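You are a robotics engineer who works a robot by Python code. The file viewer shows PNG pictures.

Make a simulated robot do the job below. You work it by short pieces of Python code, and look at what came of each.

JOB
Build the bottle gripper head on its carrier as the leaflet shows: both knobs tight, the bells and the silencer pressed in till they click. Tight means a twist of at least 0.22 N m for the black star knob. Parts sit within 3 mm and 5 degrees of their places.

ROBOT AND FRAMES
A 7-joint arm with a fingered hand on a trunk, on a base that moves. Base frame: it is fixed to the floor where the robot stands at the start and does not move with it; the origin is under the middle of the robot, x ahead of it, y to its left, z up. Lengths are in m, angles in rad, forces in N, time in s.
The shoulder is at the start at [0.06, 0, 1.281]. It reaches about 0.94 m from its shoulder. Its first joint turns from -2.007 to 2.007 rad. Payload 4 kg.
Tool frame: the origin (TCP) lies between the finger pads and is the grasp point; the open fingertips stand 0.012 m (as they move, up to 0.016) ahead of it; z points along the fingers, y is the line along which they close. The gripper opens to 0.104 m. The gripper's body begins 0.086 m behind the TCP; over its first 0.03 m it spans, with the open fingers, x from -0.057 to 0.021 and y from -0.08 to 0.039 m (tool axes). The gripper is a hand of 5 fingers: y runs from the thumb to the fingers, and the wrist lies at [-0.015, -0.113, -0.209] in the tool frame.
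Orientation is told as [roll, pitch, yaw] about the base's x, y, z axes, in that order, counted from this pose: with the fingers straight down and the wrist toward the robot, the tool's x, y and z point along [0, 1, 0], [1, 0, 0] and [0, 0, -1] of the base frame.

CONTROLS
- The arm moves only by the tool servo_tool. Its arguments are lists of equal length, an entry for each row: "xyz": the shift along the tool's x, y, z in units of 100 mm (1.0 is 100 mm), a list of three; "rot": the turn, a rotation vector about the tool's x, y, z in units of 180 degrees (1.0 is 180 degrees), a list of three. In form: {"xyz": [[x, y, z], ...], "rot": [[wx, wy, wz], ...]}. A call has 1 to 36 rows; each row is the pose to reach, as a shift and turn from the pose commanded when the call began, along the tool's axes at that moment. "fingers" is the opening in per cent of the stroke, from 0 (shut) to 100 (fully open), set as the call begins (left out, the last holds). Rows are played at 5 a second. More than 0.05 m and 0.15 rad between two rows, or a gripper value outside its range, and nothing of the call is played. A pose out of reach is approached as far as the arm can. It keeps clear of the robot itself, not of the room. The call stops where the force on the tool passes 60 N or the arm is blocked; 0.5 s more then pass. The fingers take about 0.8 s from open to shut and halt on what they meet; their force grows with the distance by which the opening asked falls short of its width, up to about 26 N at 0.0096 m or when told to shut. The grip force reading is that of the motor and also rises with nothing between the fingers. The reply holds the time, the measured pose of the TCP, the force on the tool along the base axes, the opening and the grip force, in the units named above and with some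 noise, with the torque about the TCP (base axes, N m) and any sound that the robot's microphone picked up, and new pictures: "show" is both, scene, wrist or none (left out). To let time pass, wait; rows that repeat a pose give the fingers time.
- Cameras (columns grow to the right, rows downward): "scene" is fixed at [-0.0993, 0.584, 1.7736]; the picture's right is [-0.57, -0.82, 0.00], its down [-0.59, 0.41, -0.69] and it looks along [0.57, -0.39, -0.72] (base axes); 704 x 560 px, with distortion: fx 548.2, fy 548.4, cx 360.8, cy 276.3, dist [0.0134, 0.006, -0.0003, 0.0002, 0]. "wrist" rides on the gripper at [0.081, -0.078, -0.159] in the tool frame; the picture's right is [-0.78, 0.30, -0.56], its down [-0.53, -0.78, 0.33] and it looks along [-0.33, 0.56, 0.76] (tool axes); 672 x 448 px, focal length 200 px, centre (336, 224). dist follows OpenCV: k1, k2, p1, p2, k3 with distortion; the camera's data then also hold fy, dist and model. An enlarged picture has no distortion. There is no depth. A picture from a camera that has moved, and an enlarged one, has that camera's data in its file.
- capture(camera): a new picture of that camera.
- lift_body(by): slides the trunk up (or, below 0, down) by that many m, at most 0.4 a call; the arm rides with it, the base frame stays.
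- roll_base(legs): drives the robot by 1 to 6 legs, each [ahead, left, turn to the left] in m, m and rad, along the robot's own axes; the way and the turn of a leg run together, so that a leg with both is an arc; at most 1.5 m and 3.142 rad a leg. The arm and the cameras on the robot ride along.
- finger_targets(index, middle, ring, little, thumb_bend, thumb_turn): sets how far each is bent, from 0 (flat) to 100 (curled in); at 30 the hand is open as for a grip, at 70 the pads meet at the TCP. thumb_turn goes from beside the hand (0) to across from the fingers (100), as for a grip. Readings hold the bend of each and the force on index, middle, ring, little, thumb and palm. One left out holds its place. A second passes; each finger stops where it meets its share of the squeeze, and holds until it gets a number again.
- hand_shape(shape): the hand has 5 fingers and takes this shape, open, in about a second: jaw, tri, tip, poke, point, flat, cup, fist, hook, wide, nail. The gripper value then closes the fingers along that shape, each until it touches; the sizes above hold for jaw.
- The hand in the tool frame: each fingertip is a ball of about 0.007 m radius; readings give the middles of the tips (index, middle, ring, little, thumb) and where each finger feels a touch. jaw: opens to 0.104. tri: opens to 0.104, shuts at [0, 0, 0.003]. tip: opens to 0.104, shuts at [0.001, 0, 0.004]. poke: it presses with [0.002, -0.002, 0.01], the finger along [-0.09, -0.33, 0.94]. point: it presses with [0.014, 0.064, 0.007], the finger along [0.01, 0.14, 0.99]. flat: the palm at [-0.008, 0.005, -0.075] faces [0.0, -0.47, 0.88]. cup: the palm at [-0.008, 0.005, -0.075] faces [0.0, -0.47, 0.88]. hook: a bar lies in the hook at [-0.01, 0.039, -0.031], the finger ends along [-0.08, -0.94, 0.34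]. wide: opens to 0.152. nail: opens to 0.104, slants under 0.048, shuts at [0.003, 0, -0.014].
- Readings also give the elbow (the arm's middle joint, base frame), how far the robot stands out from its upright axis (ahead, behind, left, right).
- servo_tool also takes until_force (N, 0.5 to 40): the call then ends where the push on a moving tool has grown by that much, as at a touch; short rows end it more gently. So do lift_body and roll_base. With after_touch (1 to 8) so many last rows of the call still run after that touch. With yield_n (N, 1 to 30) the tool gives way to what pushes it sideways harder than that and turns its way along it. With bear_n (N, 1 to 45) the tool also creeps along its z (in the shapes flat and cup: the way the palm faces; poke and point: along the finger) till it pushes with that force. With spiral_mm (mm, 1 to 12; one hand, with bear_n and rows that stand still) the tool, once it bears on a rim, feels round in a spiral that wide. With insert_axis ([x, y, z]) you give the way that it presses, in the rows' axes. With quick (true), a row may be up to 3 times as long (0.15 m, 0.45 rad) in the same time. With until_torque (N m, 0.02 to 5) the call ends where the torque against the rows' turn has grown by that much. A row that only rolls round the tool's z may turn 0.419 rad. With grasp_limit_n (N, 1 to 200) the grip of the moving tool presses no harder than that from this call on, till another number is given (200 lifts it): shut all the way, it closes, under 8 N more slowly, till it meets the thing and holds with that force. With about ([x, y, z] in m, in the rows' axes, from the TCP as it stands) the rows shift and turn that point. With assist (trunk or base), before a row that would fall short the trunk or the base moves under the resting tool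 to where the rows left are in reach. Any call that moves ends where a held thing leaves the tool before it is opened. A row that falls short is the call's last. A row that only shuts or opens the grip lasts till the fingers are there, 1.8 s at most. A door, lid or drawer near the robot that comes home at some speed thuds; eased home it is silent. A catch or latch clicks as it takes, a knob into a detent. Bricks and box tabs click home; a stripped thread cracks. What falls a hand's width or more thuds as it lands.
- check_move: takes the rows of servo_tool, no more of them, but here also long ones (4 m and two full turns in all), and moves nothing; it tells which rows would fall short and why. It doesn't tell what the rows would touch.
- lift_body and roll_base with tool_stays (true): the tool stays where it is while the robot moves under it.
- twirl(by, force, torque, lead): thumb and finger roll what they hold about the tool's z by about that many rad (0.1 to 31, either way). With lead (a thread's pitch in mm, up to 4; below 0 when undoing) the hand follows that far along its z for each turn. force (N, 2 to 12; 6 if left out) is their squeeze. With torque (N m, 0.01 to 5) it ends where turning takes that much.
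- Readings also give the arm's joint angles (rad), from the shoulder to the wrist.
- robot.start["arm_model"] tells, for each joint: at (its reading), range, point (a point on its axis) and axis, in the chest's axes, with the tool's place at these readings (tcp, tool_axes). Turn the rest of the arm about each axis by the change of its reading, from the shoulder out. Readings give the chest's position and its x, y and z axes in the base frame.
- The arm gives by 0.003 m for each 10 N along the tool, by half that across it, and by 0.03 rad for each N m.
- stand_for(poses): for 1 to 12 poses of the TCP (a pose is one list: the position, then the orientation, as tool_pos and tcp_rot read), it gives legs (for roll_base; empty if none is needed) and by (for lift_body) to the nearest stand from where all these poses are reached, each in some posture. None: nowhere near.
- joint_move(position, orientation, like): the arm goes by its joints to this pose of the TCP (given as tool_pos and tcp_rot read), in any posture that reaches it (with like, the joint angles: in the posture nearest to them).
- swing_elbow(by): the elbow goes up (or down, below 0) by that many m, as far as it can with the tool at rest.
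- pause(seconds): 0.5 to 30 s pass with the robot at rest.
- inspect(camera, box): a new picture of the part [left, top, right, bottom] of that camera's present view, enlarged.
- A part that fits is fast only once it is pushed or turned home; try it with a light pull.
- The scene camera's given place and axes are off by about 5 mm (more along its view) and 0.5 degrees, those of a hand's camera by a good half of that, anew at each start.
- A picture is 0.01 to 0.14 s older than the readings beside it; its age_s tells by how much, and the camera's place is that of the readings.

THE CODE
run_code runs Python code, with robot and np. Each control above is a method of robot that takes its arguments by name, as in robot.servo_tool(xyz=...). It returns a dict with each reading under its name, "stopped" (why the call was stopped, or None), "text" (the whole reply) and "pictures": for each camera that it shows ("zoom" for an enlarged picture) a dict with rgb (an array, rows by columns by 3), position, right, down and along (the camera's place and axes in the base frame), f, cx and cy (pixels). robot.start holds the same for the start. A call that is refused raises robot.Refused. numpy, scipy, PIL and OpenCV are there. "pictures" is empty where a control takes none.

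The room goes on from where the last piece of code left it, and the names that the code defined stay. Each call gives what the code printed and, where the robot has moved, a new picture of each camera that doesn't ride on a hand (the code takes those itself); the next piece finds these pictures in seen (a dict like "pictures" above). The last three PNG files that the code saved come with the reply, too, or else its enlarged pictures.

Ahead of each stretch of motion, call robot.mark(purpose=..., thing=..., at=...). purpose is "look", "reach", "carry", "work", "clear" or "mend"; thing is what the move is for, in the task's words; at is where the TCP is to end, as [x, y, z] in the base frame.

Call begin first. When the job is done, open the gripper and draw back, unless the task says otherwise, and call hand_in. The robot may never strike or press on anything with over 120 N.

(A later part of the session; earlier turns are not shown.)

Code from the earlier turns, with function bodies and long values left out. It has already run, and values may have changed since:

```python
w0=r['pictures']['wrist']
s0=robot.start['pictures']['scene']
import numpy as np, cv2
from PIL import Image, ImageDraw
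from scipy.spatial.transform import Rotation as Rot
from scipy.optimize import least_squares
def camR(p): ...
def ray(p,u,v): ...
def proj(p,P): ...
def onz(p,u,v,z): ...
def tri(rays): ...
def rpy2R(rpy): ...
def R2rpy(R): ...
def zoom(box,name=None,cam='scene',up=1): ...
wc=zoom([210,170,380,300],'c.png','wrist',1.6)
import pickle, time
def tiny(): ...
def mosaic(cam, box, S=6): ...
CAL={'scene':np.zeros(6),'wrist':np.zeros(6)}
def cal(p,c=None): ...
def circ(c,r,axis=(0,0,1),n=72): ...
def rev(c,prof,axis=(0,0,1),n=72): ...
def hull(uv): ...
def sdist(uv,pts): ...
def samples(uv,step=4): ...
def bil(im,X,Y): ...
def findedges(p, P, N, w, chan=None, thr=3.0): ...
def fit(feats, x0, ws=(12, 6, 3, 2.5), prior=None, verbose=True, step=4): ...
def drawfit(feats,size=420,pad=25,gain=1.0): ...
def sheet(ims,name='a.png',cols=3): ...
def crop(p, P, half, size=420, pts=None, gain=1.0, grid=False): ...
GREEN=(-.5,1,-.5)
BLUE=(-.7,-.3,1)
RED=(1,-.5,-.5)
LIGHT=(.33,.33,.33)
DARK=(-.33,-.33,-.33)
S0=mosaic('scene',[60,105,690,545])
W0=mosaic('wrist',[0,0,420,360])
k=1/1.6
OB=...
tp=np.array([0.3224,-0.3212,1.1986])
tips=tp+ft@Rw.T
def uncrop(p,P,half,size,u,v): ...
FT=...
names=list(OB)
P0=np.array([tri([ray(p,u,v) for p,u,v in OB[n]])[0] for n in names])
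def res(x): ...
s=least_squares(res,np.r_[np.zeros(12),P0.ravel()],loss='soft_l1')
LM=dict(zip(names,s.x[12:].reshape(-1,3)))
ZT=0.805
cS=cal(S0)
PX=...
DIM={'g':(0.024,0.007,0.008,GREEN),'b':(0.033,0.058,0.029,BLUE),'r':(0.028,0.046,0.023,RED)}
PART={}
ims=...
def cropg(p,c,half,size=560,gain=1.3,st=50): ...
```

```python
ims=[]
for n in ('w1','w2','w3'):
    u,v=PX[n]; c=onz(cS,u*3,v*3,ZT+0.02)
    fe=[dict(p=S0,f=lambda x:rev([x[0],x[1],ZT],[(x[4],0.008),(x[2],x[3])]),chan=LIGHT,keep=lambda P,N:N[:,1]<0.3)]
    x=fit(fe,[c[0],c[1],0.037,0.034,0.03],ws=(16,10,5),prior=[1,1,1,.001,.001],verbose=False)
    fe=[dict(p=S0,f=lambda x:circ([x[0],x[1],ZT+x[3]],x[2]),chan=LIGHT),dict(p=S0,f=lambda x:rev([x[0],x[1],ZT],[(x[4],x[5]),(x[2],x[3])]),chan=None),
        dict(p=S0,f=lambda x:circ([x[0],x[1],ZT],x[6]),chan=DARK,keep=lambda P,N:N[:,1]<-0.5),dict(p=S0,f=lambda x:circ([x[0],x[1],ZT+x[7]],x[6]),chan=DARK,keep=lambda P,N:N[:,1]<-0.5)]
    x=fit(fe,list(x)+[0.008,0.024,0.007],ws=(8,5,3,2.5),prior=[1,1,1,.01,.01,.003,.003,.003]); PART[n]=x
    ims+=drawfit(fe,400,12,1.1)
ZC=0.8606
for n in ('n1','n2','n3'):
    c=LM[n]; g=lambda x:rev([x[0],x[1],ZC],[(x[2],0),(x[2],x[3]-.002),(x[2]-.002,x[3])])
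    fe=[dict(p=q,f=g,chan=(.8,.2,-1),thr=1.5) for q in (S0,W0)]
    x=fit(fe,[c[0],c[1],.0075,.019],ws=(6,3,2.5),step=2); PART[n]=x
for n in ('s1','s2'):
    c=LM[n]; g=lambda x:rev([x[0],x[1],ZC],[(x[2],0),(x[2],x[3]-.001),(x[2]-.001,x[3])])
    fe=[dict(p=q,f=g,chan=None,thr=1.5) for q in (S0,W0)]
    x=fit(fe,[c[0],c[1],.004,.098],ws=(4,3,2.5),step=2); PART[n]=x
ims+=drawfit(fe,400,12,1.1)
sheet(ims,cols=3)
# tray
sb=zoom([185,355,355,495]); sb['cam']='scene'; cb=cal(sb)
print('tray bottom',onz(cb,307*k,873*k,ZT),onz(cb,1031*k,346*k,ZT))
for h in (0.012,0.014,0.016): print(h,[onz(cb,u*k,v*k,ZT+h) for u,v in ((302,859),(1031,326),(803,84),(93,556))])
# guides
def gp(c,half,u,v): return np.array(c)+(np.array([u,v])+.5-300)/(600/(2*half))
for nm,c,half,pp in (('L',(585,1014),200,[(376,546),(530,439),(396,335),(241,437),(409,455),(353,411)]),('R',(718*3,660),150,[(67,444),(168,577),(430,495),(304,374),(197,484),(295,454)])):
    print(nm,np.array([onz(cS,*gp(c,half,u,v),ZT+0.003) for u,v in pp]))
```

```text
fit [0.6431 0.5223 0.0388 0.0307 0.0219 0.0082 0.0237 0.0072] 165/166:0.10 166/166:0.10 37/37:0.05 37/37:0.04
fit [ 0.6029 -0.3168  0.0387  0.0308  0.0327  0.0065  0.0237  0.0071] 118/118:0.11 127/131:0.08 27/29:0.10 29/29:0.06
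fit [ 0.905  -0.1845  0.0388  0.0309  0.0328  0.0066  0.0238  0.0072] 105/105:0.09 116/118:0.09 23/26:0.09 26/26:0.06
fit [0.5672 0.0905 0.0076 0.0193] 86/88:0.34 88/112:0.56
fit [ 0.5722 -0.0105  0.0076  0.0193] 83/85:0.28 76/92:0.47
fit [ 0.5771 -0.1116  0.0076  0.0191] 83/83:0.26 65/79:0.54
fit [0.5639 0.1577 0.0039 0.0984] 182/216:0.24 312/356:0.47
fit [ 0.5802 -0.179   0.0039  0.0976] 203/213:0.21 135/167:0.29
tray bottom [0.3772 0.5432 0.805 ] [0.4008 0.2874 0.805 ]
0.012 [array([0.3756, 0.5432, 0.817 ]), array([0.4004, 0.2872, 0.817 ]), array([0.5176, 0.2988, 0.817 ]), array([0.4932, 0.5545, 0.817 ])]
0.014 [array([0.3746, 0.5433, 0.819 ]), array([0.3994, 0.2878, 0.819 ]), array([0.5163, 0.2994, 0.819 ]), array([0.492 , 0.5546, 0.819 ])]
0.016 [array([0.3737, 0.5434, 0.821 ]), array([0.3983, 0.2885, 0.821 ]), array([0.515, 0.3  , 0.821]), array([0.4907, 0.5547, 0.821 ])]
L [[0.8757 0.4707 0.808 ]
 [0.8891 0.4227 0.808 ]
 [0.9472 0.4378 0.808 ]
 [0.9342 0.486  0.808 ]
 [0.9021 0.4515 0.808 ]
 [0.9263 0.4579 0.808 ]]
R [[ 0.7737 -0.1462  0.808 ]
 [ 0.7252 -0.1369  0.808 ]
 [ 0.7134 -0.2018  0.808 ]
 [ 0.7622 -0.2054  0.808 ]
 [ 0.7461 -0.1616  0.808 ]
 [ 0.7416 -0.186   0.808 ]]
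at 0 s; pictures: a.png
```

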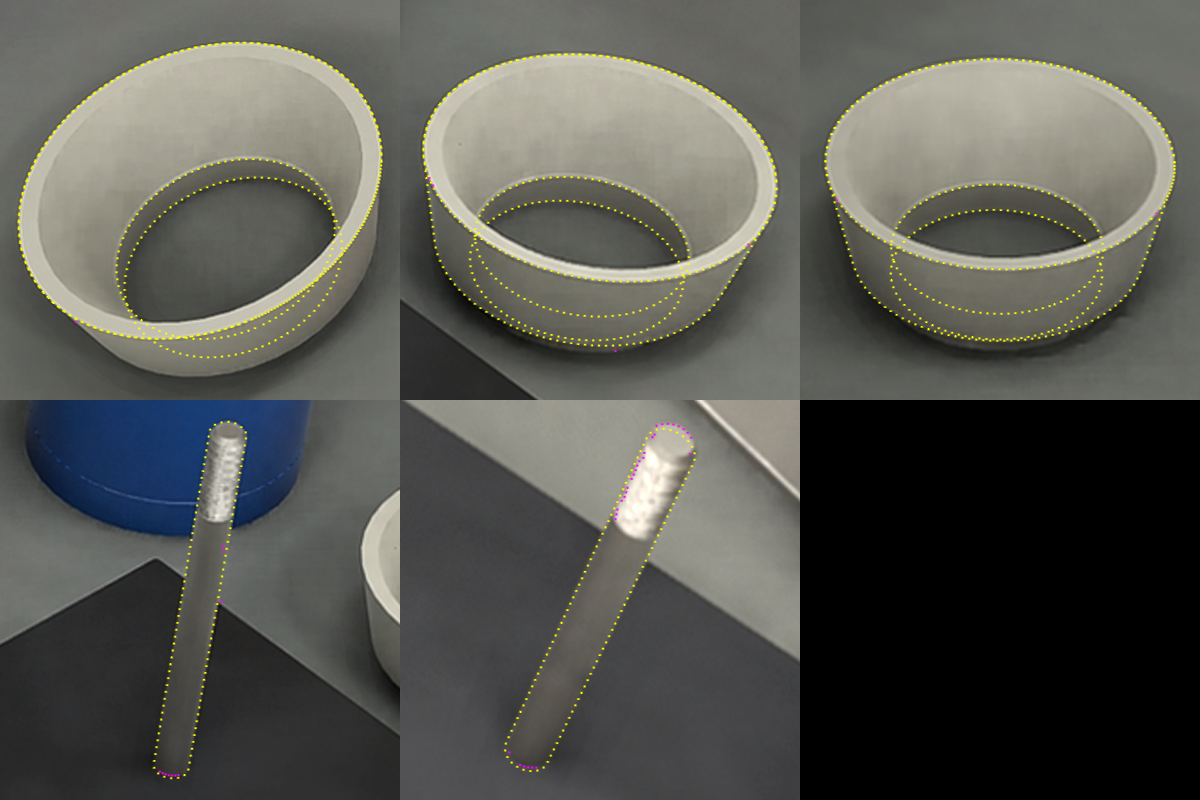

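```python
ZB=0.817; ims=[]
for n,(u,v) in (('p1',(385,612)),('p2',(320,655))):
    c=onz(cS,u*3,v*3,ZB+0.032)
    fe=[dict(p=S0,f=lambda x:rev([x[0],x[1],ZB],[(x[2],0),(x[2],x[3])]),chan=DARK)]
    x=fit(fe,[c[0],c[1],0.01,0.064],ws=(16,10,5,2.5)); PART[n]=x
    fe.append(dict(p=S0,f=lambda x:circ([x[0],x[1],ZB+x[3]],x[4]),chan=DARK,thr=1)); x=fit(fe,list(x)+[.0045],ws=(3,2.5))
    ims+=drawfit(fe,400,12,1.6)
c=onz(cS,463*3,577*3,ZB+0.005)
fe=[dict(p=S0,f=lambda x:rev([x[0],x[1],ZB],[(x[2],0),(x[2],x[3])]),chan=DARK,keep=lambda P,N:N[:,1]>-0.4),dict(p=S0,f=lambda x:rev([x[0],x[1],ZB],[(x[4],x[5]),(x[4],x[6]-.002),(x[4]-.002,x[6])]),chan=None)]
x=fit(fe,[c[0],c[1],0.0105,0.012,0.0085,0.015,0.042],ws=(10,6,3,2.5),step=2); PART['sil']=x; ims+=drawfit(fe,400,12,1.6)
print('knob tops')
for (cu,cv_,u,v) in ((505*3,588*3,208,183),(372*3,701*3,207,187)):
    q=np.array([cu,cv_])+(np.array([u,v])+.5-210)/3
    print([onz(cS,*q,ZB+h) for h in (0.015,0.02,0.025)])
for (u,v) in ((61,165),(359,172)):
    q=np.array([505*3,588*3])+(np.array([u,v])+.5-210)/3; print(onz(cS,*q,ZB+.022))
q1=np.array([505*3,588*3])+(np.array([187,322])+.5-210)/3;q2=np.array([505*3,588*3])+(np.array([192,374])+.5-210)/3
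print([ (h,onz(cS,*q1,ZB+.022)-onz(cS,*q2,ZB+.022-h)) for h in (.010,.012,.014)])
# plate
sp=zoom([425,140,600,230]); sp['cam']='scene'; cp=cal(sp); cw=cal(wc)
print('plate hole',tri([ray(cp,916*k,551*k),ray(cw,864*k,444*k)]),'pin',tri([ray(cp,979*k,557*k),ray(cw,872*k,482*k)]),'corner',tri([ray(cp,1005*k,637*k),ray(cw,815*k,524*k)]))
for nm,(u,v) in dict(c1=(1005,637),c2=(1055,539),c3=(124,253),c4=(51,338),h1=(916,551),h2=(186,324),H1=(761,502),H2=(537,433),H3=(323,367),H1a=(696,497),H1b=(827,508),pin1=(976,570),pin2=(138,308)).items(): print(nm,onz(cp,u*k,v*k,0.840))
print('holder',[onz(cp,u*k,v*k,ZT) for u,v in ((180,446),(822,652),(362,512),(393,519),(581,583),(614,591))])
print('table',[onz(cS,u*3,v*3,ZT) for u,v in ((28,403),(274,857),(1148,248),(808,49))])
print('leaflet',onz(cS,424*3,436*3,ZT),onz(cS,627*3,241*3,ZT),onz(cS,305*3,368*3,ZT),tri([ray(cS,531*3,36*3),ray(cal(dict(w0,cam='wrist')),596/2,34/2)]))
sheet(ims)
```

```text
fit [0.4704 0.4429 0.0098 0.0622] 100/100:0.07
fit [0.4704 0.4429 0.0099 0.062  0.0046] 100/100:0.09 19/22:0.31
fit [0.4639 0.5121 0.0098 0.0622] 102/102:0.07
fit [0.4639 0.5121 0.0099 0.0619 0.0046] 102/102:0.12 20/23:0.27
fit [0.4788 0.3539 0.0109 0.0105 0.0089 0.0138 0.0428] 75/75:0.04 122/125:0.08
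knob tops
[array([0.4404, 0.3293, 0.832 ]), array([0.4375, 0.3307, 0.837 ]), array([0.4347, 0.332 , 0.842 ])]
[array([0.4077, 0.4908, 0.832 ]), array([0.4051, 0.4913, 0.837 ]), array([0.4024, 0.4918, 0.842 ])]
[0.4475 0.3432 0.839 ]
[0.4282 0.317  0.839 ]
[(0.01, array([ 0.0002, -0.0003,  0.01  ])), (0.012, array([-0.0009,  0.0002,  0.012 ])), (0.014, array([-0.002 ,  0.0007,  0.014 ]))]
plate hole (array([ 0.5731, -0.5658,  0.8384]), [0.000530082016797571, 0.0005300820167977911]) pin (array([ 0.5486, -0.5736,  0.847 ]), [0.00019255177790968383, 0.00019255177790976634]) corner (array([ 0.5099, -0.5484,  0.8398]), [0.0014541208446862282, 0.0014541208446862788])
c1 [ 0.5115 -0.5484  0.84  ]
c2 [ 0.5429 -0.6186  0.84  ]
c3 [ 0.9375 -0.4372  0.84  ]
c4 [ 0.9036 -0.3642  0.84  ]
h1 [ 0.5713 -0.5636  0.84  ]
h2 [ 0.8767 -0.4221  0.84  ]
H1 [ 0.6327 -0.5357  0.84  ]
H2 [ 0.7241 -0.4929  0.84  ]
H3 [ 0.8155 -0.4502  0.84  ]
H1a [ 0.6513 -0.5154  0.84  ]
H1b [ 0.6135 -0.5558  0.84  ]
pin1 [ 0.548  -0.5741  0.84  ]
pin2 [ 0.8991 -0.4126  0.84  ]
holder [array([ 0.8413, -0.3927,  0.805 ]), array([ 0.5724, -0.5189,  0.805 ]), array([ 0.7573, -0.4263,  0.805 ]), array([ 0.7456, -0.4341,  0.805 ]), array([ 0.665 , -0.4692,  0.805 ]), array([ 0.6528, -0.4769,  0.805 ])]
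table [array([0.9871, 0.6538, 0.805 ]), array([0.3405, 0.6203, 0.805 ]), array([ 0.4085, -0.6603,  0.805 ]), array([ 1.051, -0.632,  0.805])]
leaflet [0.6763 0.2959 0.805 ] [ 0.8222 -0.0943  0.805 ] [0.853  0.3632 0.805 ] (array([ 0.9552, -0.0391,  1.0694]), [0.0005889314491374163, 0.0005889314491375161])
at 0 s; pictures: a.png
```

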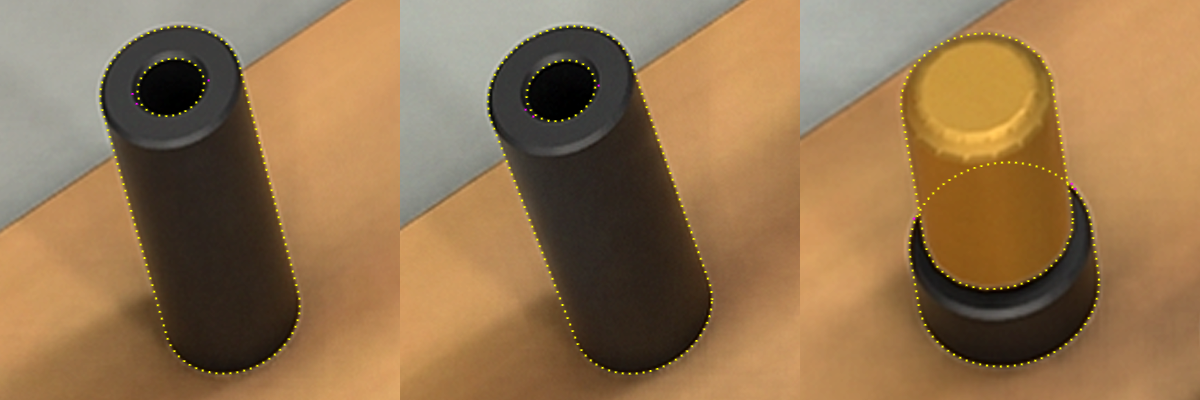

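```python
lib3=r'''
AM=robot.start['arm_model']; Q0=np.array(AM['at']); AX=np.array(AM['axis']); AX/=np.linalg.norm(AX,axis=1)[:,None]; PT=np.array(AM['point']); RNG=np.array(AM['range'])
_U,_,_V=np.linalg.svd(np.array(AM['tool_axes']).T); TR0=_U@_V; TP0=np.array(AM['tcp'])
def _rod(a,t):
    K=np.array([[0,-a[2],a[1]],[a[2],0,-a[0]],[-a[1],a[0],0]]); return np.eye(3)+np.sin(t)*K+(1-np.cos(t))*K@K
def fk(q,full=False):
    R=np.eye(3);t=np.zeros(3);pts=[];axs=[]
    for i in range(7):
        pts.append(R@PT[i]+t);axs.append(R@AX[i])
        Ri=_rod(AX[i],q[i]-Q0[i]); t=t+R@(PT[i]-Ri@PT[i]); R=R@Ri
    return (R@TP0+t,R@TR0,np.array(pts),np.array(axs)) if full else (R@TP0+t,R@TR0)
def ik(p,R,q,it=60):
    q=np.array(q,float); mid=RNG.mean(1); half=(RNG[:,1]-RNG[:,0])/2
    for _ in range(it):
        P,Rq,pts,axs=fk(q,True); e=np.r_[p-P,0.3*Rot.from_matrix(R@Rq.T).as_rotvec()]
        J=np.vstack([np.cross(axs,P-pts).T,0.3*axs.T]); Ji=J.T@np.linalg.inv(J@J.T+1e-4*np.eye(6))
        dq=Ji@e+(np.eye(7)-Ji@J)@(-0.15*((q-mid)/half)**5)
        q=np.clip(q+dq*min(1,0.3/max(1e-9,abs(dq).max())),RNG[:,0],RNG[:,1])
        if np.linalg.norm(e)<2e-4: break
    return q,np.linalg.norm(e)
def yawR(d,roll=0,pitch=0): return rpy2R([0,0,np.radians(d)])@Rot.from_rotvec([roll,pitch,0]).as_matrix()
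'''
open('lib3.py','w').write(lib3); exec(lib3)
print('upper',np.linalg.norm(PT[3]-PT[1]),'fore',np.linalg.norm(PT[5]-PT[3]),'wrist in tool',TR0.T@(PT[5]-TP0),'j7 axis in tool',TR0.T@AX[6])
print('zero pose',fk(np.array([0,0.6,0,1.6,0,0.3,-1.57]),True)[:3])
s0c=cal(dict(s0,cam='scene'))
pts=np.vstack([circ([0.06,0,z],r) for z,r in ((1.12,0.085),)]+[circ([0.06,0,1.281],0.003)])
print('fence R',[onz(s0c,u/2,v/2,0) for u,v in ((1030,650),(1075,690))],'fence L',[onz(s0c,u/2,v/2,0) for u,v in ((315,1018),(100,1120))])
print('base top',[onz(s0c,u/2,v/2,0.3) for u,v in ((985,962),(1120,975),(870,1050))])
for z in (1.10,1.12): print('chest top',z,[onz(s0c,u/2,v/2,z) for u,v in ((1060,740),(1110,655),(1200,595),(1300,1000))])
print('chest side',[ (lambda o,d:o+d*(0.15-o[1])/d[1])(*ray(s0c,u/2,v/2)) for u,v in ((1032,780),(1235,1000),(1060,745))])
# guide upright outline (left guide)
h=np.array([0.9021,0.4515,0.808]); a=np.radians(14.6); d_=np.array([np.cos(a),np.sin(a),0]); t_=np.array([-d_[1],d_[0],0]); q0=np.array([0.9407,0.4619,.808])
for u,v in ((250,58),(406,99),(442,207),(397,334),(241,436),(128,408),(86,302),(159,117)):
    o,d=ray(cS,*gp((585,1014),200,u,v)); P=o+d*((q0-o)@d_)/(d@d_); print(np.round([(P-h)@d_,(P-h)@t_,P[2]-ZT],4))
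Image.fromarray(crop(dict(s0,cam='scene'),(600,400),160,640,pts,1.5)).save('a.png')
```

```text
upper 0.34999212848291317 fore 0.3499188763127819 wrist in tool [-0.015  -0.1135 -0.2092] j7 axis in tool [-0.      0.6019  0.7986]
zero pose (array([ 0.669 , -0.0348, -0.1142]), array([[-0.8008,  0.3608,  0.478 ],
       [ 0.0004,  0.7984, -0.6021],
       [-0.5989, -0.482 , -0.6396]]), array([[ 0.0595,  0.0005, -0.0999],
       [ 0.0595,  0.0005,  0.0001],
       [ 0.1188,  0.0006,  0.0868],
       [ 0.257 ,  0.0007,  0.289 ],
       [ 0.3476,  0.0006,  0.2232],
       [ 0.54  ,  0.0005,  0.0833],
       [ 0.582 ,  0.0005,  0.0272]]))
fence R [array([ 0.7361, -0.7652,  0.    ]), array([ 0.6111, -0.7634,  0.    ])] fence L [array([0.8522, 0.7235, 0.    ]), array([0.8909, 1.0383, 0.    ])]
base top [array([ 0.239 , -0.0822,  0.3   ]), array([ 0.122, -0.22 ,  0.3  ]), array([0.2392, 0.1232, 0.3   ])]
chest top 1.1 [array([0.1453, 0.1172, 1.1   ]), array([0.1789, 0.0254, 1.1   ]), array([ 0.18 , -0.084,  1.1  ]), array([-0.0697,  0.1397,  1.1   ])]
chest top 1.12 [array([0.1381, 0.1311, 1.12  ]), array([0.1706, 0.0421, 1.12  ]), array([ 0.1717, -0.0641,  1.12  ]), array([-0.0705,  0.153 ,  1.12  ])]
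chest side [array([0.1377, 0.15  , 1.0858]), array([-0.0448,  0.15  ,  1.064 ]), array([0.127 , 0.15  , 1.1427])]
[ 0.04   -0.0131  0.1136]
[ 0.04   -0.049   0.0738]
[ 0.04   -0.0487  0.034 ]
[ 0.04   -0.0249  0.0033]
[0.04   0.0252 0.0031]
[0.04   0.0498 0.0338]
[0.04   0.0491 0.0726]
[0.04   0.0143 0.1124]
at 0 s; pictures: a.png
```

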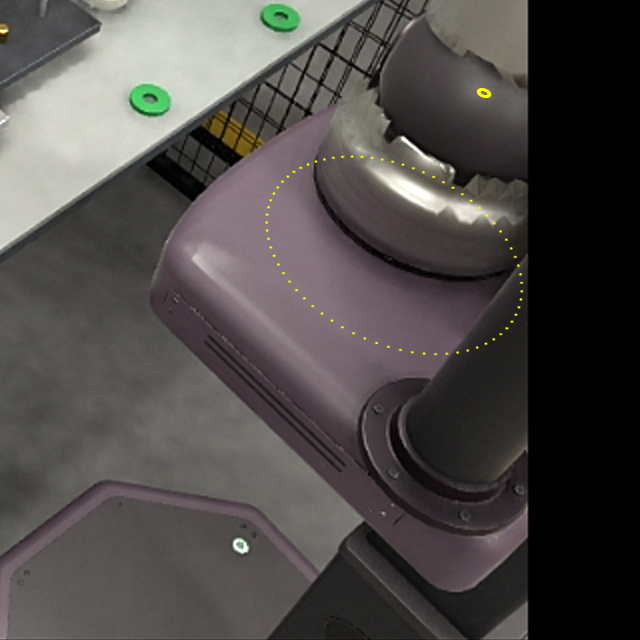

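```python
lib4=r'''
from scipy.interpolate import BSpline
LOG=[]; LAST={'r':robot.start}
MOUNT={'t':np.array([0.0807,-0.0776,-0.1587]),'R':rpy2R([0,0,0]).T@camR(w0)}
FK='fingertips at the last pose, as now bent (base frame)'
def cmdpose():
    ft=np.array(LAST['r']['fingertips']); A=[];B=[]
    for d in ([1.5,0,0],[-1.43,0,0],[0,1.47,0],[0,-1.52,0],[0.013,0.021,1.41],[0.017,-0.031,-1.38]):
        r=robot.check_move(xyz=[list(np.array(d)*10.)],rot=[[0,0,0]])
        A.append(ft+np.array(d)); B.append(np.array(r[FK]))
    A=np.vstack(A);B=np.vstack(B); a,b=A.mean(0),B.mean(0)
    U,_,Vt=np.linalg.svd((B-b).T@(A-a)); R=U@Vt
    return b-R@a,R
def campose(pic):
    R=camR(pic)@MOUNT['R'].T; return np.array(pic['position'])-R@MOUNT['t'],R
def meas():
    pic=robot.capture(camera='wrist')['pictures']['wrist']; pic['cam']='wrist'; LAST['w']=pic
    return campose(pic)
def brief(r,tag=''):
    LAST['r']=r
    keys=('t','tool_pos','tcp_rot','force','wrist_torque','gripper_width','finger_force')
    known=set(robot.start)|{'text','pictures','stopped'}
    print(tag,'stop=',r['stopped'],' '.join('%s=%s'%(k.split('_')[-1] if k!='finger_force' else 'grip',r.get(k)) for k in keys),{k:v for k,v in r.items() if k not in known} or '')
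    return r
def yawof(R): return np.degrees(R2rpy(R)[2])
def path(p0,R0_,via,p1,R1,vmax=0.046,wmax=0.14,turn=None,rs=(0.0,1.0),nmin=3,acc=0.018):
    # smooth B-spline through the control polygon p0,via...,p1; the turn runs over the share rs of the way
    C=np.array([p0]+list(via)+[p1],float); n=len(C); kk=min(2,n-1)
    tk=np.r_[np.zeros(kk),np.linspace(0,1,n-kk+1),np.ones(kk)]
    P=BSpline(tk,C,kk)(np.linspace(0,1,600)); s=np.r_[0,np.cumsum(np.linalg.norm(np.diff(P,axis=0),axis=1))]
    u=s/s[-1] if s[-1]>1e-5 else np.linspace(0,1,600)
    f=np.clip((u-rs[0])/(rs[1]-rs[0]),0,1); f=0.5*f+0.5*f*f*(3-2*f)
    dy=np.radians((yawof(R1)-yawof(R0_)+180)%360-180) if turn is None else np.radians(turn)
    rest=Rot.from_matrix((Rot.from_rotvec([0,0,dy]).as_matrix()@R0_).T@R1).as_rotvec(); ang=np.hypot(dy,np.linalg.norm(rest))
    c=np.r_[0,np.cumsum(np.maximum(np.diff(s)/vmax,np.diff(f)*ang/wmax)+1e-9)]; L=c[-1]
    ramp=vmax/acc
    T=L+ramp if L>ramp else 2*np.sqrt(L*ramp)
    N=max(nmin,int(np.ceil(T))); t=np.arange(1,N+1)/N*T; tr=min(ramp,T/2); vv=tr/ramp
    x=np.where(t<tr,0.5*t*t/ramp,np.where(t>T-tr,L-0.5*(T-t)**2/ramp,0.5*tr*tr/ramp+vv*(t-tr)))
    out=[]
    for xi in x:
        fi=np.interp(xi,c,f)
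        out.append((np.array([np.interp(xi,c,P[:,j]) for j in range(3)]),Rot.from_rotvec([0,0,dy*fi]).as_matrix()@R0_@Rot.from_rotvec(rest*fi).as_matrix()))
    return out
def rows(pc,Rc,poses):
    return dict(xyz=[(Rc.T@(p-pc)*10).tolist() for p,R in poses],rot=[(Rot.from_matrix(Rc.T@R).as_rotvec()/np.pi).tolist() for p,R in poses])
def go(p1,R1=None,via=(),check=False,hold=0,tag='go',pk={},**kw):
    pc,Rc=cmdpose(); R1=Rc if R1 is None else R1
    via=[v(pc) if callable(v) else v for v in via]
    ps=path(pc,Rc,via,np.array(p1,float),R1,**pk); ps+=ps[-1:]*hold
    if len(ps)>36: raise Exception('too many rows %d'%len(ps))
    rw=rows(pc,Rc,ps); c=robot.check_move(**rw)
    if check or 'every row is in reach' not in c['text']:
        print(len(ps),'rows; CHECK:',c['text'].split('fingertips')[0])
        if check: return ps
        raise Exception('not in reach')
    return brief(robot.servo_tool(**rw,**kw),tag)
def rel(d,n=None,step=0.01,hold=0,tag='rel',R1=None,**kw):
    pc,Rc=cmdpose(); d=np.array(d,float); n=n or max(1,int(np.ceil(np.linalg.norm(d)/step)))
    rv=np.zeros(3) if R1 is None else Rot.from_matrix(Rc.T@R1).as_rotvec()
    ps=[(pc+d*(i+1)/n,Rc@Rot.from_rotvec(rv*(i+1)/n).as_matrix()) for i in range(n)]; ps+=ps[-1:]*hold
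    return brief(robot.servo_tool(**rows(pc,Rc,ps),**kw),tag)
def up(h): return lambda pc: pc+np.array([0,0,h])
def pct(w): return float(np.clip(w/0.104*100,0,100))
def state():
    pc,Rc=cmdpose(); pm,Rm=meas(); r=LAST['r']
    LOG.append((r['tool_pos'],r['tcp_rot'],{k:LAST['w'][k] for k in ('position','right','down','along')},pc,Rc,r['joint angles']))
    print('cmd',pc,np.degrees(R2rpy(Rc)).round(2),'meas',pm,np.degrees(R2rpy(Rm)).round(2),'q',r['joint angles'])
    return pm,Rm
def mark(purpose,thing,at): robot.mark(purpose=purpose,thing=thing,at=[round(float(a),4) for a in at])
'''
open('lib4.py','w').write(lib4); exec(lib4)
t0=time.time(); state(); print(time.time()-t0)
ps=go([0.4326,-0.2282,0.87],yawR(0),via=[[0.42,-0.24,1.05]],check=True)
print(np.array([p for p,R in ps]))
q=Q0.copy()
for nm,p,y in (('gA',[.4326,-.2282,.82],0),('n1',[.567,.09,.88],3),('gB',[.44,-.47,.82],-20),('n2',[.572,-.01,.88],3)):
    q,e=ik(np.array(p)-[0,0,1.282],yawR(y),q); print(nm,q.round(2),round(e,4))
tiny()
```

```text
Traceback (most recent call last):
  File "code17", line 74, in <module>
    t0=time.time(); state(); print(time.time()-t0)
                    ~~~~~^^
Refused: -15.2 is not a number from -15 to 15
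at 0 s; pictures: scene
```

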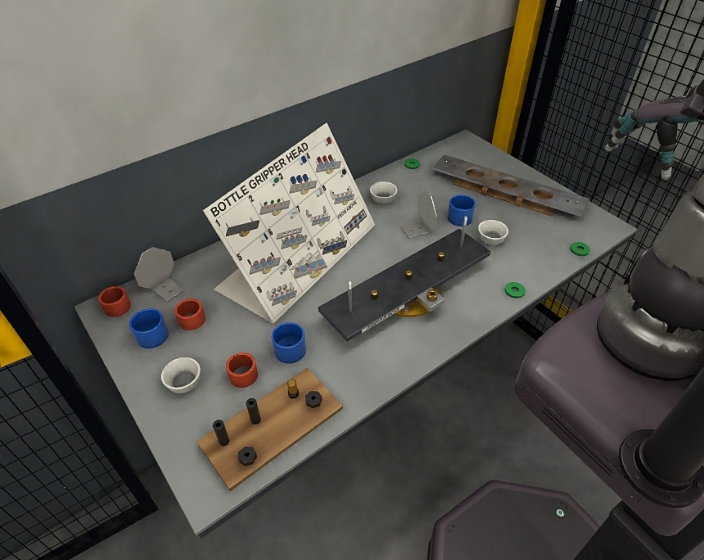

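```python
lib4=lib4.replace('[1.5,0,0],[-1.43,0,0],[0,1.47,0],[0,-1.52,0],[0.013,0.021,1.41],[0.017,-0.031,-1.38]','[1.2004,0,0],[-1.1307,0,0],[0,1.1702,0],[0,-1.2205,0],[0.0133,0.0217,1.1108],[0.0175,-0.0312,-1.0803]')
open('lib4.py','w').write(lib4); exec(lib4)
t0=time.time(); state(); print(time.time()-t0)
ps=go([0.4326,-0.2282,0.87],yawR(0),via=[[0.42,-0.24,1.05]],check=True)
print(np.array([p for p,R in ps]))
q=Q0.copy()
for nm,p,y in (('gA',[.4326,-.2282,.82],0),('n1',[.567,.09,.88],3),('gB',[.44,-.47,.82],-20),('n2',[.572,-.01,.88],3)):
    q,e=ik(np.array(p)-[0,0,1.282],yawR(y),q); print(nm,q.round(2),round(e,4))
tiny()
```

```text
cmd [ 0.3223 -0.3214  1.1978] [ 0.02 -0.    0.01] meas [ 0.3228 -0.3212  1.1984] [0. 0. 0.] q [1.47, 0.276, 0.36, 1.963, 0.733, 0.764, -1.637]
8.319249629974365
11 rows; CHECK: every row is in reach

[[ 0.3264 -0.318   1.1916]
 [ 0.3382 -0.3082  1.1726]
 [ 0.3564 -0.293   1.1404]
 [ 0.3745 -0.2778  1.1035]
 [ 0.3905 -0.2644  1.0651]
 [ 0.4041 -0.2528  1.0251]
 [ 0.4154 -0.2433  0.9839]
 [ 0.424  -0.2358  0.9416]
 [ 0.4296 -0.2309  0.9024]
 [ 0.432  -0.2288  0.8781]
 [ 0.4326 -0.2282  0.87  ]]
gA [ 1.55  1.67  0.84  1.79  0.56 -0.37 -2.17] 0.0001
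n1 [ 0.79  1.93  1.28  1.76  0.53 -1.08 -1.91] 0.0001
gB [ 1.21  1.45  0.29  1.19  1.23  0.21 -2.07] 0.0
n2 [ 0.99  1.81  1.18  1.76  0.64 -0.87 -2.01] 0.0001
at 0 s; pictures: scene, t.png
```

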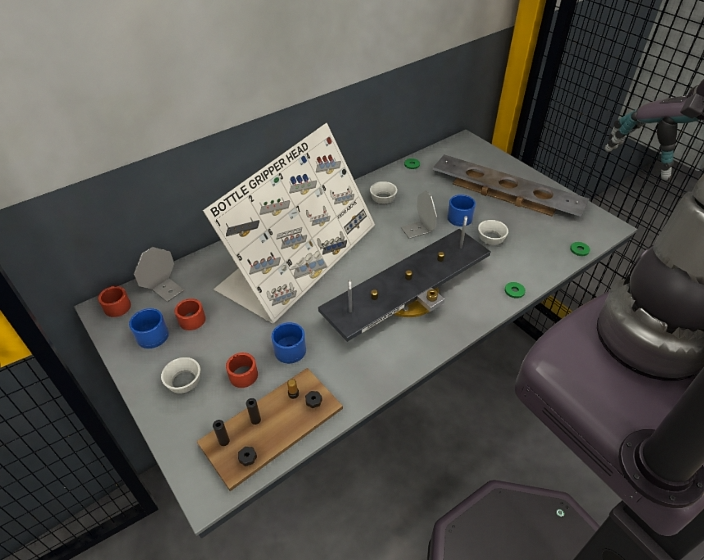

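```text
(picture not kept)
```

```python
at=[0.4326,-0.2270,0.850]
mark('reach','green seal',[0.4326,-0.227,0.82])
r=brief(robot.hand_shape(shape='tri')); print(r['fingertips'],r['bend'])
r=go(at,yawR(0),via=[[0.425,-0.235,1.0]],fingers=pct(0.064))
print(r['fingertips'],r['bend'],r['elbow'],r['chest position'])
pm,Rm=state()
W1=mosaic('wrist',[0,0,450,400]); 
sheet([crop(W1,(W1['rgb'].shape[1]/2,W1['rgb'].shape[0]/2),1350,900)],'a.png')
```

```text
stop= None t=0.9 pos=[0.323, -0.3223, 1.1976] rot=[0.002, 0.0, 0.0] force=[0.3, -0.1, 0.6] torque=[-0.01, -0.01, 0.03] width=0.1018 grip=0.0 
[[0.0091, 0.0573, 0.0023], [-0.0091, 0.0589, 0.0033], [-0.0246, -0.0073, -0.0497], [-0.0372, -0.0081, -0.0563], [0.0, -0.0586, 0.0022]] [31.0, 30.0, 92.0, 92.0, 30.0, 97.0]
go stop= None t=4.3 pos=[0.4325, -0.2247, 0.849] rot=[0.002, 0.002, 0.0] force=[0.4, 0.4, 0.5] torque=[0.03, 0.0, 0.01] width=0.0629 grip=0.2 {"joints allow a turn about the tool's z of": [0.698, -3.142]}
[[0.009, 0.0395, 0.0034], [-0.0085, 0.0386, 0.0044], [-0.0247, -0.0073, -0.0544], [-0.0358, -0.0081, -0.0613], [0.0003, -0.0397, 0.0025]] [46.0, 46.0, 95.0, 96.0, 46.0, 99.0] [0.0717, -0.3498, 1.2768] [-0.0002, -0.0012, 1.2843]
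cmd [ 0.433  -0.2273  0.8504] [-0.02 -0.    0.  ] meas [ 0.4315 -0.2253  0.848 ] [ 0.07  0.05 -0.13] q [1.55, 1.593, 0.857, 1.857, 0.604, -0.379, -2.143]
at 4 s; pictures: scene, a.png
```

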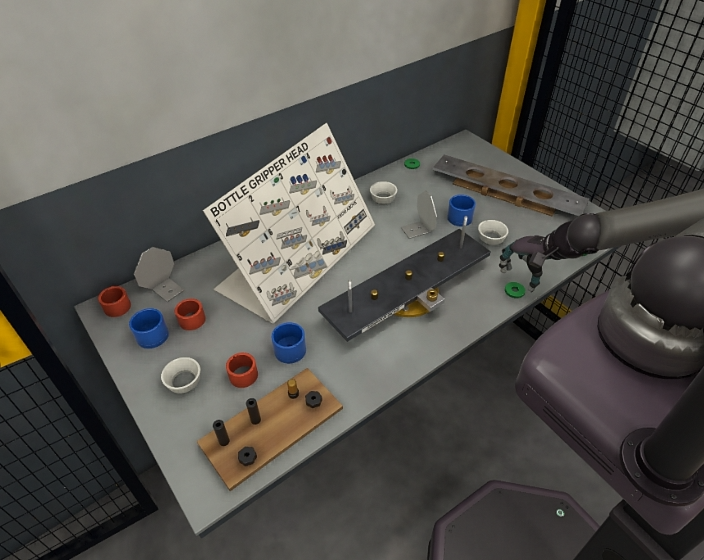

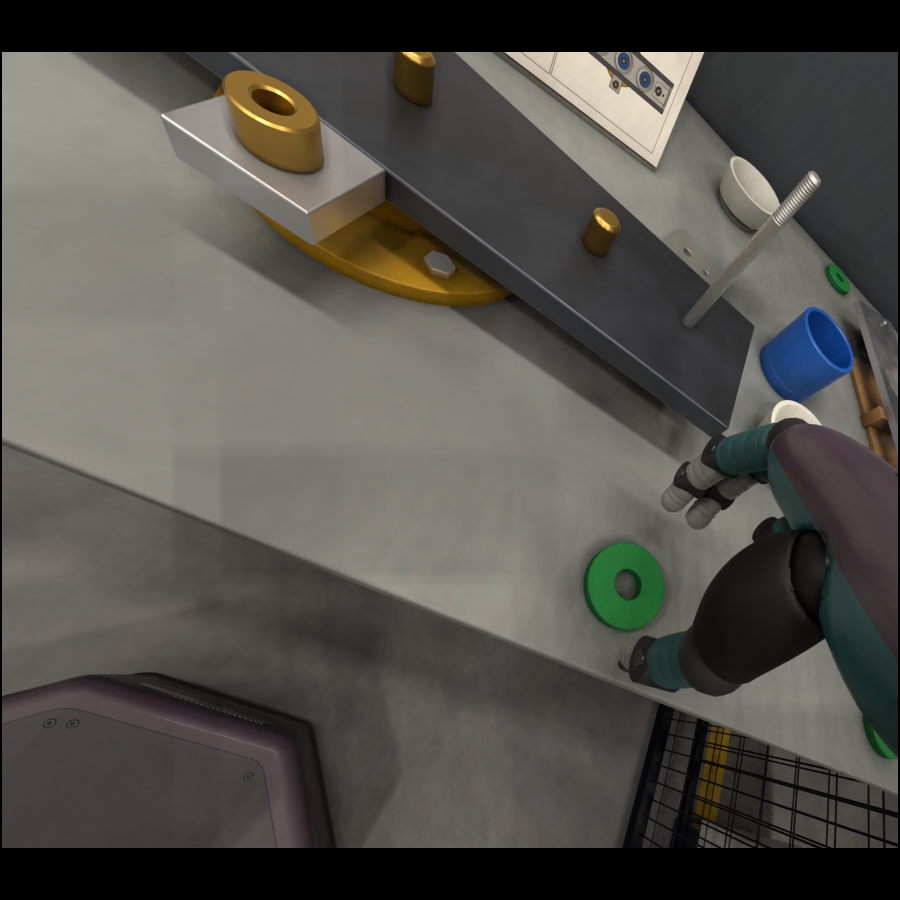

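```python
lib5=r'''
PAR={}; SIG={}; FE=[]
def addpar(n,v,s): PAR[n]=np.array(v,float); SIG[n]=(np.array(v,float).copy(),np.array(s,float)*np.ones(len(v)))
def pcam(p,P):
    c=P[p['cam']]
    if 'id' in p and p['id'] in P: c=c+P[p['id']]
    return cal(p,c)
def fres(F,P):
    return sdist(proj(pcam(F['p'],P),F['f'](P)),F['Q'])*F.get('w',1)
def detect(F,w):
    uv=proj(pcam(F['p'],PAR),F['f'](PAR)); Pp,N=samples(uv,F.get('step',5))
    if F.get('keep') is not None:
        k_=F['keep'](Pp,N);Pp,N=Pp[k_],N[k_]
    Q,ok=findedges(F['p'],Pp,N,w,F.get('chan'),F.get('thr',3.0)); F['Q']=Q[ok];F['n']=len(Pp)
    F['w']=min(1,np.sqrt(12/max(1,len(F['Q']))))/0.4
def ba(feats,ws=(10,5,3,2.5),free=None,verbose=True,redo=None):
    names=free or list(PAR); idx={};n=0
    for k_ in names: idx[k_]=slice(n,n+len(PAR[k_])); n+=len(PAR[k_])
    for w in ws:
        for F in (feats if redo is None else redo): detect(F,w)
        for it in range(3):
            H=np.zeros((n,n));g=np.zeros(n)
            for k_ in names:
                m,s_=SIG[k_]; i=np.arange(n)[idx[k_]]; H[i,i]+=1/s_**2; g[i]+=(PAR[k_]-m)/s_**2
            for F in feats:
                if len(F['Q'])<3: continue
                r=fres(F,PAR); J=np.zeros((len(r),n))
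                for k_ in set(F['dep']+[F['p']['cam'],F['p'].get('id')]):
                    if k_ not in idx: continue
                    for j in range(len(PAR[k_])):
                        P=dict(PAR); P[k_]=PAR[k_].copy(); P[k_][j]+=1e-5
                        J[:,idx[k_].start+j]=(fres(F,P)-r)/1e-5
                wt=1/(1+(r/F['w']/max(.7,w/4))**2)
                H+=J.T@(J*wt[:,None]); g+=J.T@(r*wt)
            d=-np.linalg.solve(H,g)
            for k_ in names: PAR[k_]=PAR[k_]+d[idx[k_]]
    sd=np.sqrt(np.diag(np.linalg.inv(H))); info=[]
    for F in feats:
        F['uv']=proj(pcam(F['p'],PAR),F['f'](PAR)); F['d']=sdist(F['uv'],F['Q']) if len(F['Q']) else np.zeros(0)
        info.append('%s/%s %d/%d:%.2f'%(F['p'].get('id','S'),F['nm'],(abs(F['d'])<1.2).sum(),F['n'],np.median(abs(F['d'])) if len(F['d']) else -1))
    CAL['scene']=PAR['scene'].copy();CAL['wrist']=PAR['wrist'].copy()
    if verbose:
        for k_ in names: print(k_,PAR[k_],'+-',(sd[idx[k_]]*1000).round(2))
        print('; '.join(info))
def cpos(P,u,v=0,h=0):
    x,y,a,z=P['car']; return np.array([x-np.sin(a)*u+np.cos(a)*v,y+np.cos(a)*u+np.sin(a)*v,z+h])
BRASS=(.8,.2,-1)
def feat(p,n,**kw):
    if n[0]=='g': F=dict(f=lambda P:rev([*P[n],P['zt'][0]],[(P['dg'][0]-.0007,0),(P['dg'][0],.0007),(P['dg'][0],P['dg'][1]-.0007),(P['dg'][0]-.0007,P['dg'][1])]),dep=[n,'zt','dg'],chan=GREEN)
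    elif n[0]=='b': F=dict(f=lambda P:rev([*P[n],P['zt'][0]],[(P['db'][0]-.001,0),(P['db'][0],.001),(P['db'][0],P['db'][1]-.001),(P['db'][0]-.001,P['db'][1])]),dep=[n,'zt','db'],chan=BLUE)
    elif n[0]=='r': F=dict(f=lambda P:rev([*P[n],P['zt'][0]],[(P['dr'][0]-.002,0),(P['dr'][0],.002),(P['dr'][0],P['dr'][1]-.002),(P['dr'][0]-.002,P['dr'][1])]),dep=[n,'zt','dr'],chan=RED)
    elif n[0]=='w': F=dict(f=lambda P:circ([*P[n],P['zt'][0]+P['dw'][1]],P['dw'][0]),dep=[n,'zt','dw'],chan=LIGHT)
    elif n[0]=='n':
        s_={'1':1,'2':0,'3':-1}[n[1]]; F=dict(f=lambda P:rev(cpos(P,s_*P['dn'][2]),[(P['dn'][0],0),(P['dn'][0],P['dn'][1]-.002),(P['dn'][0]-.002,P['dn'][1])]),dep=['car','dn'],chan=BRASS,thr=1.5,step=3)
    elif n=='so': F=dict(f=lambda P:rev(cpos(P,0,P['do'][2]),[(P['do'][0],P['do'][3]),(P['do'][0],P['do'][1]-.001),(P['do'][0]-.001,P['do'][1])]),dep=['car','do'],chan=BRASS,thr=1.5,step=3)
    elif n[0]=='s':
        s_={'1':1,'2':-1}[n[1]]; F=dict(f=lambda P:rev(cpos(P,s_*P['ds'][2]),[(P['ds'][0],0),(P['ds'][0],P['ds'][1]-.001),(P['ds'][0]-.001,P['ds'][1])]),dep=['car','ds'],chan=None,thr=2,step=3)
    elif n=='car': F=dict(f=lambda P:np.array([cpos(P,a*P['dc'][0],b*P['dc'][1],-h*P['dc'][2]) for a in (1,-1) for b in (1,-1) for h in (0,1)]),dep=['car','dc'],chan=DARK,thr=3,step=12)
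    F.update(p=p,nm=n); F.update(kw); return F
'''
open('lib5.py','w').write(lib5); exec(lib5)
addpar('scene',np.zeros(6),[.003,.003,.006,.006,.006,.006]); addpar('wrist',np.zeros(6),[.002,.002,.003,.0035,.0035,.0035])
PAR['scene']=CAL['scene'].copy();PAR['wrist']=CAL['wrist'].copy()
addpar('zt',[.805],.02); addpar('car',[.5722,-.0105,np.radians(2.77),.8606],.05)
addpar('dg',[.0237,.0072],.002);addpar('db',[.0347,.055],.002);addpar('dr',[.0298,.044],.003);addpar('dw',[.0388,.0308],.002)
addpar('dn',[.0076,.0193,.1012],.002);addpar('ds',[.0039,.0982,.1686],.002);addpar('do',[.012,.0175,-.079,0],.002);addpar('dc',[.2172,.0537,.012],.003)
for n in PX: addpar(n,PART[n][:2],.05)
W0['id']='W0';W1['id']='W1'
for n in ('W0','W1'): addpar(n,np.zeros(6),[.0002]*3+[.0003]*3)
FE=[feat(S0,n) for n in list(PX)+['n1','n2','n3','s1','s2','so','car']]
FE+=[feat(W0,n) for n in ['gA','gB','gC','b3','w2','w3','n1','n2','n3','s1','s2','so','car']]
ba(FE,ws=(5,3),verbose=False)
F1=[feat(W1,n) for n in ['gA','gC','b3','n3','so','n2']]
for F in F1: F['uv']=proj(pcam(W1,PAR),F['f'](PAR))
sheet([drawfit([F],300,25)[0] for F in F1],'a.png')
FE+=F1
ba(FE,ws=(20,12,6,3),redo=F1,verbose=False)
FE+=[feat(W1,'s2'),feat(W1,'car')]
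ba(FE,ws=(4,3,2.5))
sheet([drawfit([F],300,15)[0] for F in F1],'b.png')
```

```text
scene [-0.0035  0.0016 -0.0084  0.0077 -0.0031 -0.0022] +- [1.86 1.46 2.55 0.31 1.23 1.17]
wrist [ 0.0024  0.001   0.0013  0.0041 -0.0025 -0.0066] +- [1.33 1.62 2.39 0.99 0.56 1.25]
zt [0.8011] +- [2.08]
car [ 0.5756 -0.0086  0.0545  0.8562] +- [1.8  1.71 1.64 2.07]
dg [0.0239 0.0078] +- [0.04 0.1 ]
db [0.035  0.0563] +- [0.04 0.1 ]
dr [0.03   0.0451] +- [0.05 0.16]
dw [0.0391 0.032 ] +- [0.04 0.15]
dn [0.0078 0.019  0.1023] +- [0.02 0.06 0.08]
ds [0.004  0.0988 0.1705] +- [0.02 0.11 0.14]
do [ 0.0119  0.0162 -0.0802  0.0006] +- [0.02 0.06 0.08 0.07]
dc [0.2198 0.054  0.0149] +- [0.19 0.08 0.1 ]
gA [ 0.4347 -0.2284] +- [1.84 1.65]
gB [ 0.4438 -0.4745] +- [1.97 1.69]
gC [ 0.9981 -0.3549] +- [2.02 2.04]
b1 [0.5858 0.3085] +- [1.86 1.74]
b2 [0.7959 0.5437] +- [2.03 1.93]
b3 [ 0.7174 -0.3033] +- [1.91 1.8 ]
r1 [0.583  0.4223] +- [1.92 1.76]
r2 [0.7884 0.4529] +- [1.97 1.91]
r3 [0.9246 0.5822] +- [2.09 2.06]
w1 [0.6414 0.531 ] +- [1.99 1.82]
w2 [ 0.607  -0.3164] +- [1.89 1.74]
w3 [ 0.91   -0.1802] +- [1.91 1.95]
W0 [-0.0002  0.0003 -0.     -0.0007 -0.0001  0.0006] +- [0.19 0.17 0.19 0.25 0.25 0.24]
W1 [ 0.0002 -0.0003  0.      0.0007  0.     -0.0007] +- [0.19 0.16 0.19 0.25 0.25 0.24]
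S/gA 70/70:0.23; S/gB 64/64:0.13; S/gC 50/51:0.08; S/b1 145/147:0.11; S/b2 147/149:0.15; S/b3 113/118:0.14; S/r1 128/128:0.07; S/r2 118/118:0.08; S/r3 118/118:0.08; S/w1 132/133:0.15; S/w2 94/94:0.06; S/w3 84/84:0.06; S/n1 57/58:0.18; S/n2 56/57:0.12; S/n3 55/55:0.13; S/s1 130/143:0.15; S/s2 136/142:0.26; S/so 68/76:0.27; S/car 180/208:0.48; W0/gA 58/73:0.22; W0/gB 56/59:0.24; W0/gC 36/37:0.26; W0/b3 92/94:0.16; W0/w2 87/87:0.22; W0/w3 69/69:0.12; W0/n1 71/74:0.36; W0/n2 59/62:0.34; W0/n3 51/53:0.40; W0/s1 211/236:0.44; W0/s2 96/112:0.26; W0/so 82/91:0.76; W0/car 203/275:0.38; W1/gA 158/159:0.32; W1/gC 51/51:0.39; W1/b3 161/171:0.19; W1/n3 135/135:0.38; W1/so 304/324:0.38; W1/n2 123/193:0.35; W1/s2 371/425:0.21; W1/car 232/994:0.29
at 4 s; pictures: a.png, b.png
```

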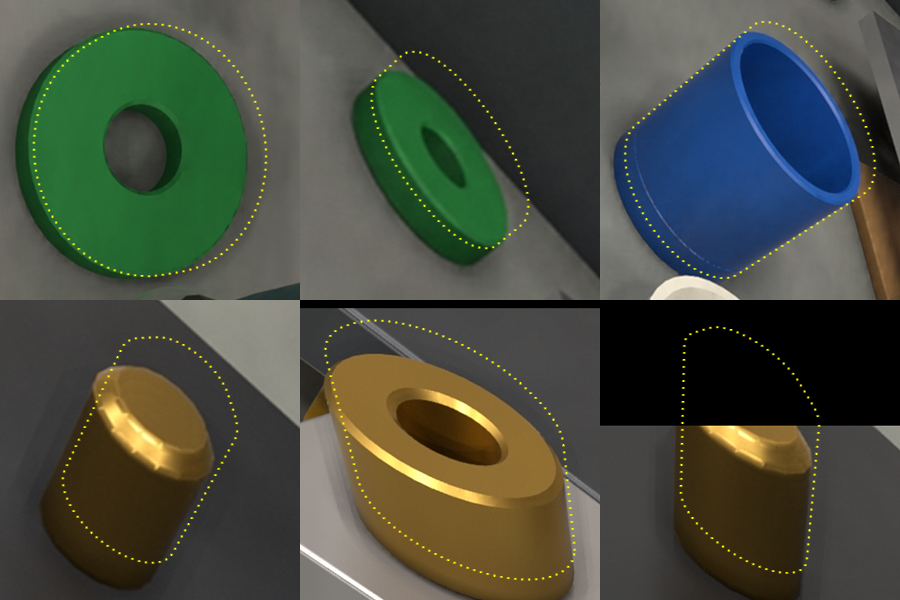

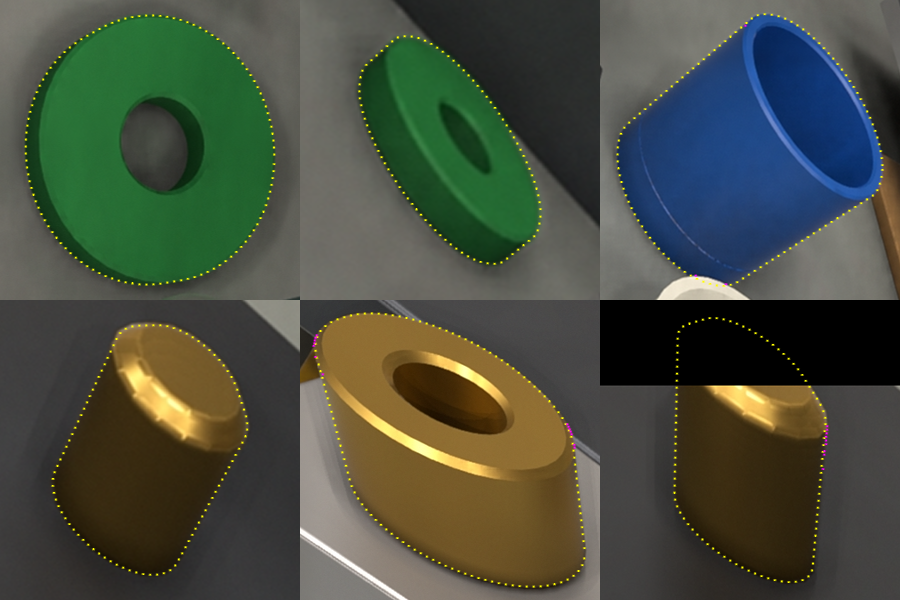

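```python
def touch(p,R1=None,f=2.0,back=0.0,step=0.005,tag='touch',xyfirst=0.6,**kw):
    # go (by the measured pose) to p; sideways part is done in the first share of the way
    pc,Rc=cmdpose(); pm,Rm=meas(); d=np.array(p)-pm
    n=max(2,int(np.ceil(np.linalg.norm(d)/step)))
    rv=np.zeros(3) if R1 is None else Rot.from_matrix(Rc.T@R1).as_rotvec()
    ps=[]
    for i in range(n):
        u=(i+1)/n; v=min(1,u/xyfirst)
        ps.append((pc+np.array([d[0]*v,d[1]*v,d[2]*u]),Rc@Rot.from_rotvec(rv*v).as_matrix()))
    if back: ps.append((ps[-1][0]+[0,0,back],ps[-1][1])); kw['after_touch']=1
    return brief(robot.servo_tool(**rows(pc,Rc,ps),until_force=f,**kw),tag)
def fingers(w,n=1,tag='fingers',**kw):
    r=brief(robot.servo_tool(xyz=[[0,0,0]]*n,rot=[[0,0,0]]*n,fingers=pct(w),**kw),tag); print('   tips',r['fingertips'],r['finger forces']); return r
r=touch([*PAR['gA'],0.807],yawR(0,-0.018),f=2.0)
print(r['text'])
pm,Rm=state()
Wx=mosaic('wrist',[250,180,400,350]); Sx=mosaic('scene',[470,240,560,315])
sheet([crop(Wx,[*PAR['gA'],.808],.05,500),crop(Sx,[*PAR['gA'],.815],.05,500,gain=1.3)])
```

```text
touch stop= stopped in row 9: the force on the tool changed by as much as was asked; the commanded pose now lies on the row's line, as far along as the tool got t=7.0 pos=[0.4354, -0.23, 0.8122] rot=[0.001, -0.013, -0.001] force=[-0.5, -0.1, 0.0] torque=[0.0, 0.0, 0.03] width=0.0631 grip=0.0 {"joints allow a turn about the tool's z of": [0.349, -3.142], 'stopped in row 9': "the force on the tool changed by as much as was asked; the commanded pose now lies on the row's line, as far along as the tool got"}
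t: 7.0
tool_pos: [0.4354, -0.23, 0.8122]
tcp_rot: [0.001, -0.013, -0.001]
force: [-0.5, -0.1, 0.0]
wrist_torque: [0.0, 0.0, 0.03]
gripper_width: 0.0631
finger_force: 0.0
shape: tri
bend: [46.0, 46.0, 95.0, 96.0, 46.0, 100.0]
finger forces: [0.1, 0.0, 0.0, 0.1, 0.0, 0.0]
fingertips: [[0.009, 0.0395, 0.0034], [-0.0085, 0.0386, 0.0044], [-0.0247, -0.0073, -0.0544], [-0.0358, -0.0081, -0.0613], [0.0003, -0.0397, 0.0025]]
joint angles: [1.562, 1.698, 0.848, 1.78, 0.539, -0.361, -2.171]
elbow: [0.0606, -0.3484, 1.2364]
joints allow a turn about the tool's z of: [0.349, -3.142]
trunk travel left (down, up): [-0.86, 0.13]
robot x, y, heading: [-0.0005, 0.003, -0.001]
stands out: [0.505, 0.276, 0.276, 0.415]
chest position: [0.0008, -0.0014, 1.2796]
chest axes: [[1.0, 0.0, -0.0006], [0.0, 1.0, 0.0009], [0.0006, -0.0009, 1.0]]
stopped in row 9: the force on the tool changed by as much as was asked; the commanded pose now lies on the row's line, as far along as the tool got
cmd [ 0.4361 -0.2305  0.8119] [ 0.01 -1.03 -0.  ] meas [ 0.4355 -0.2289  0.812 ] [ 0.12 -0.87 -0.11] q [1.562, 1.698, 0.848, 1.78, 0.539, -0.361, -2.171]
at 7 s; pictures: scene, a.png
```

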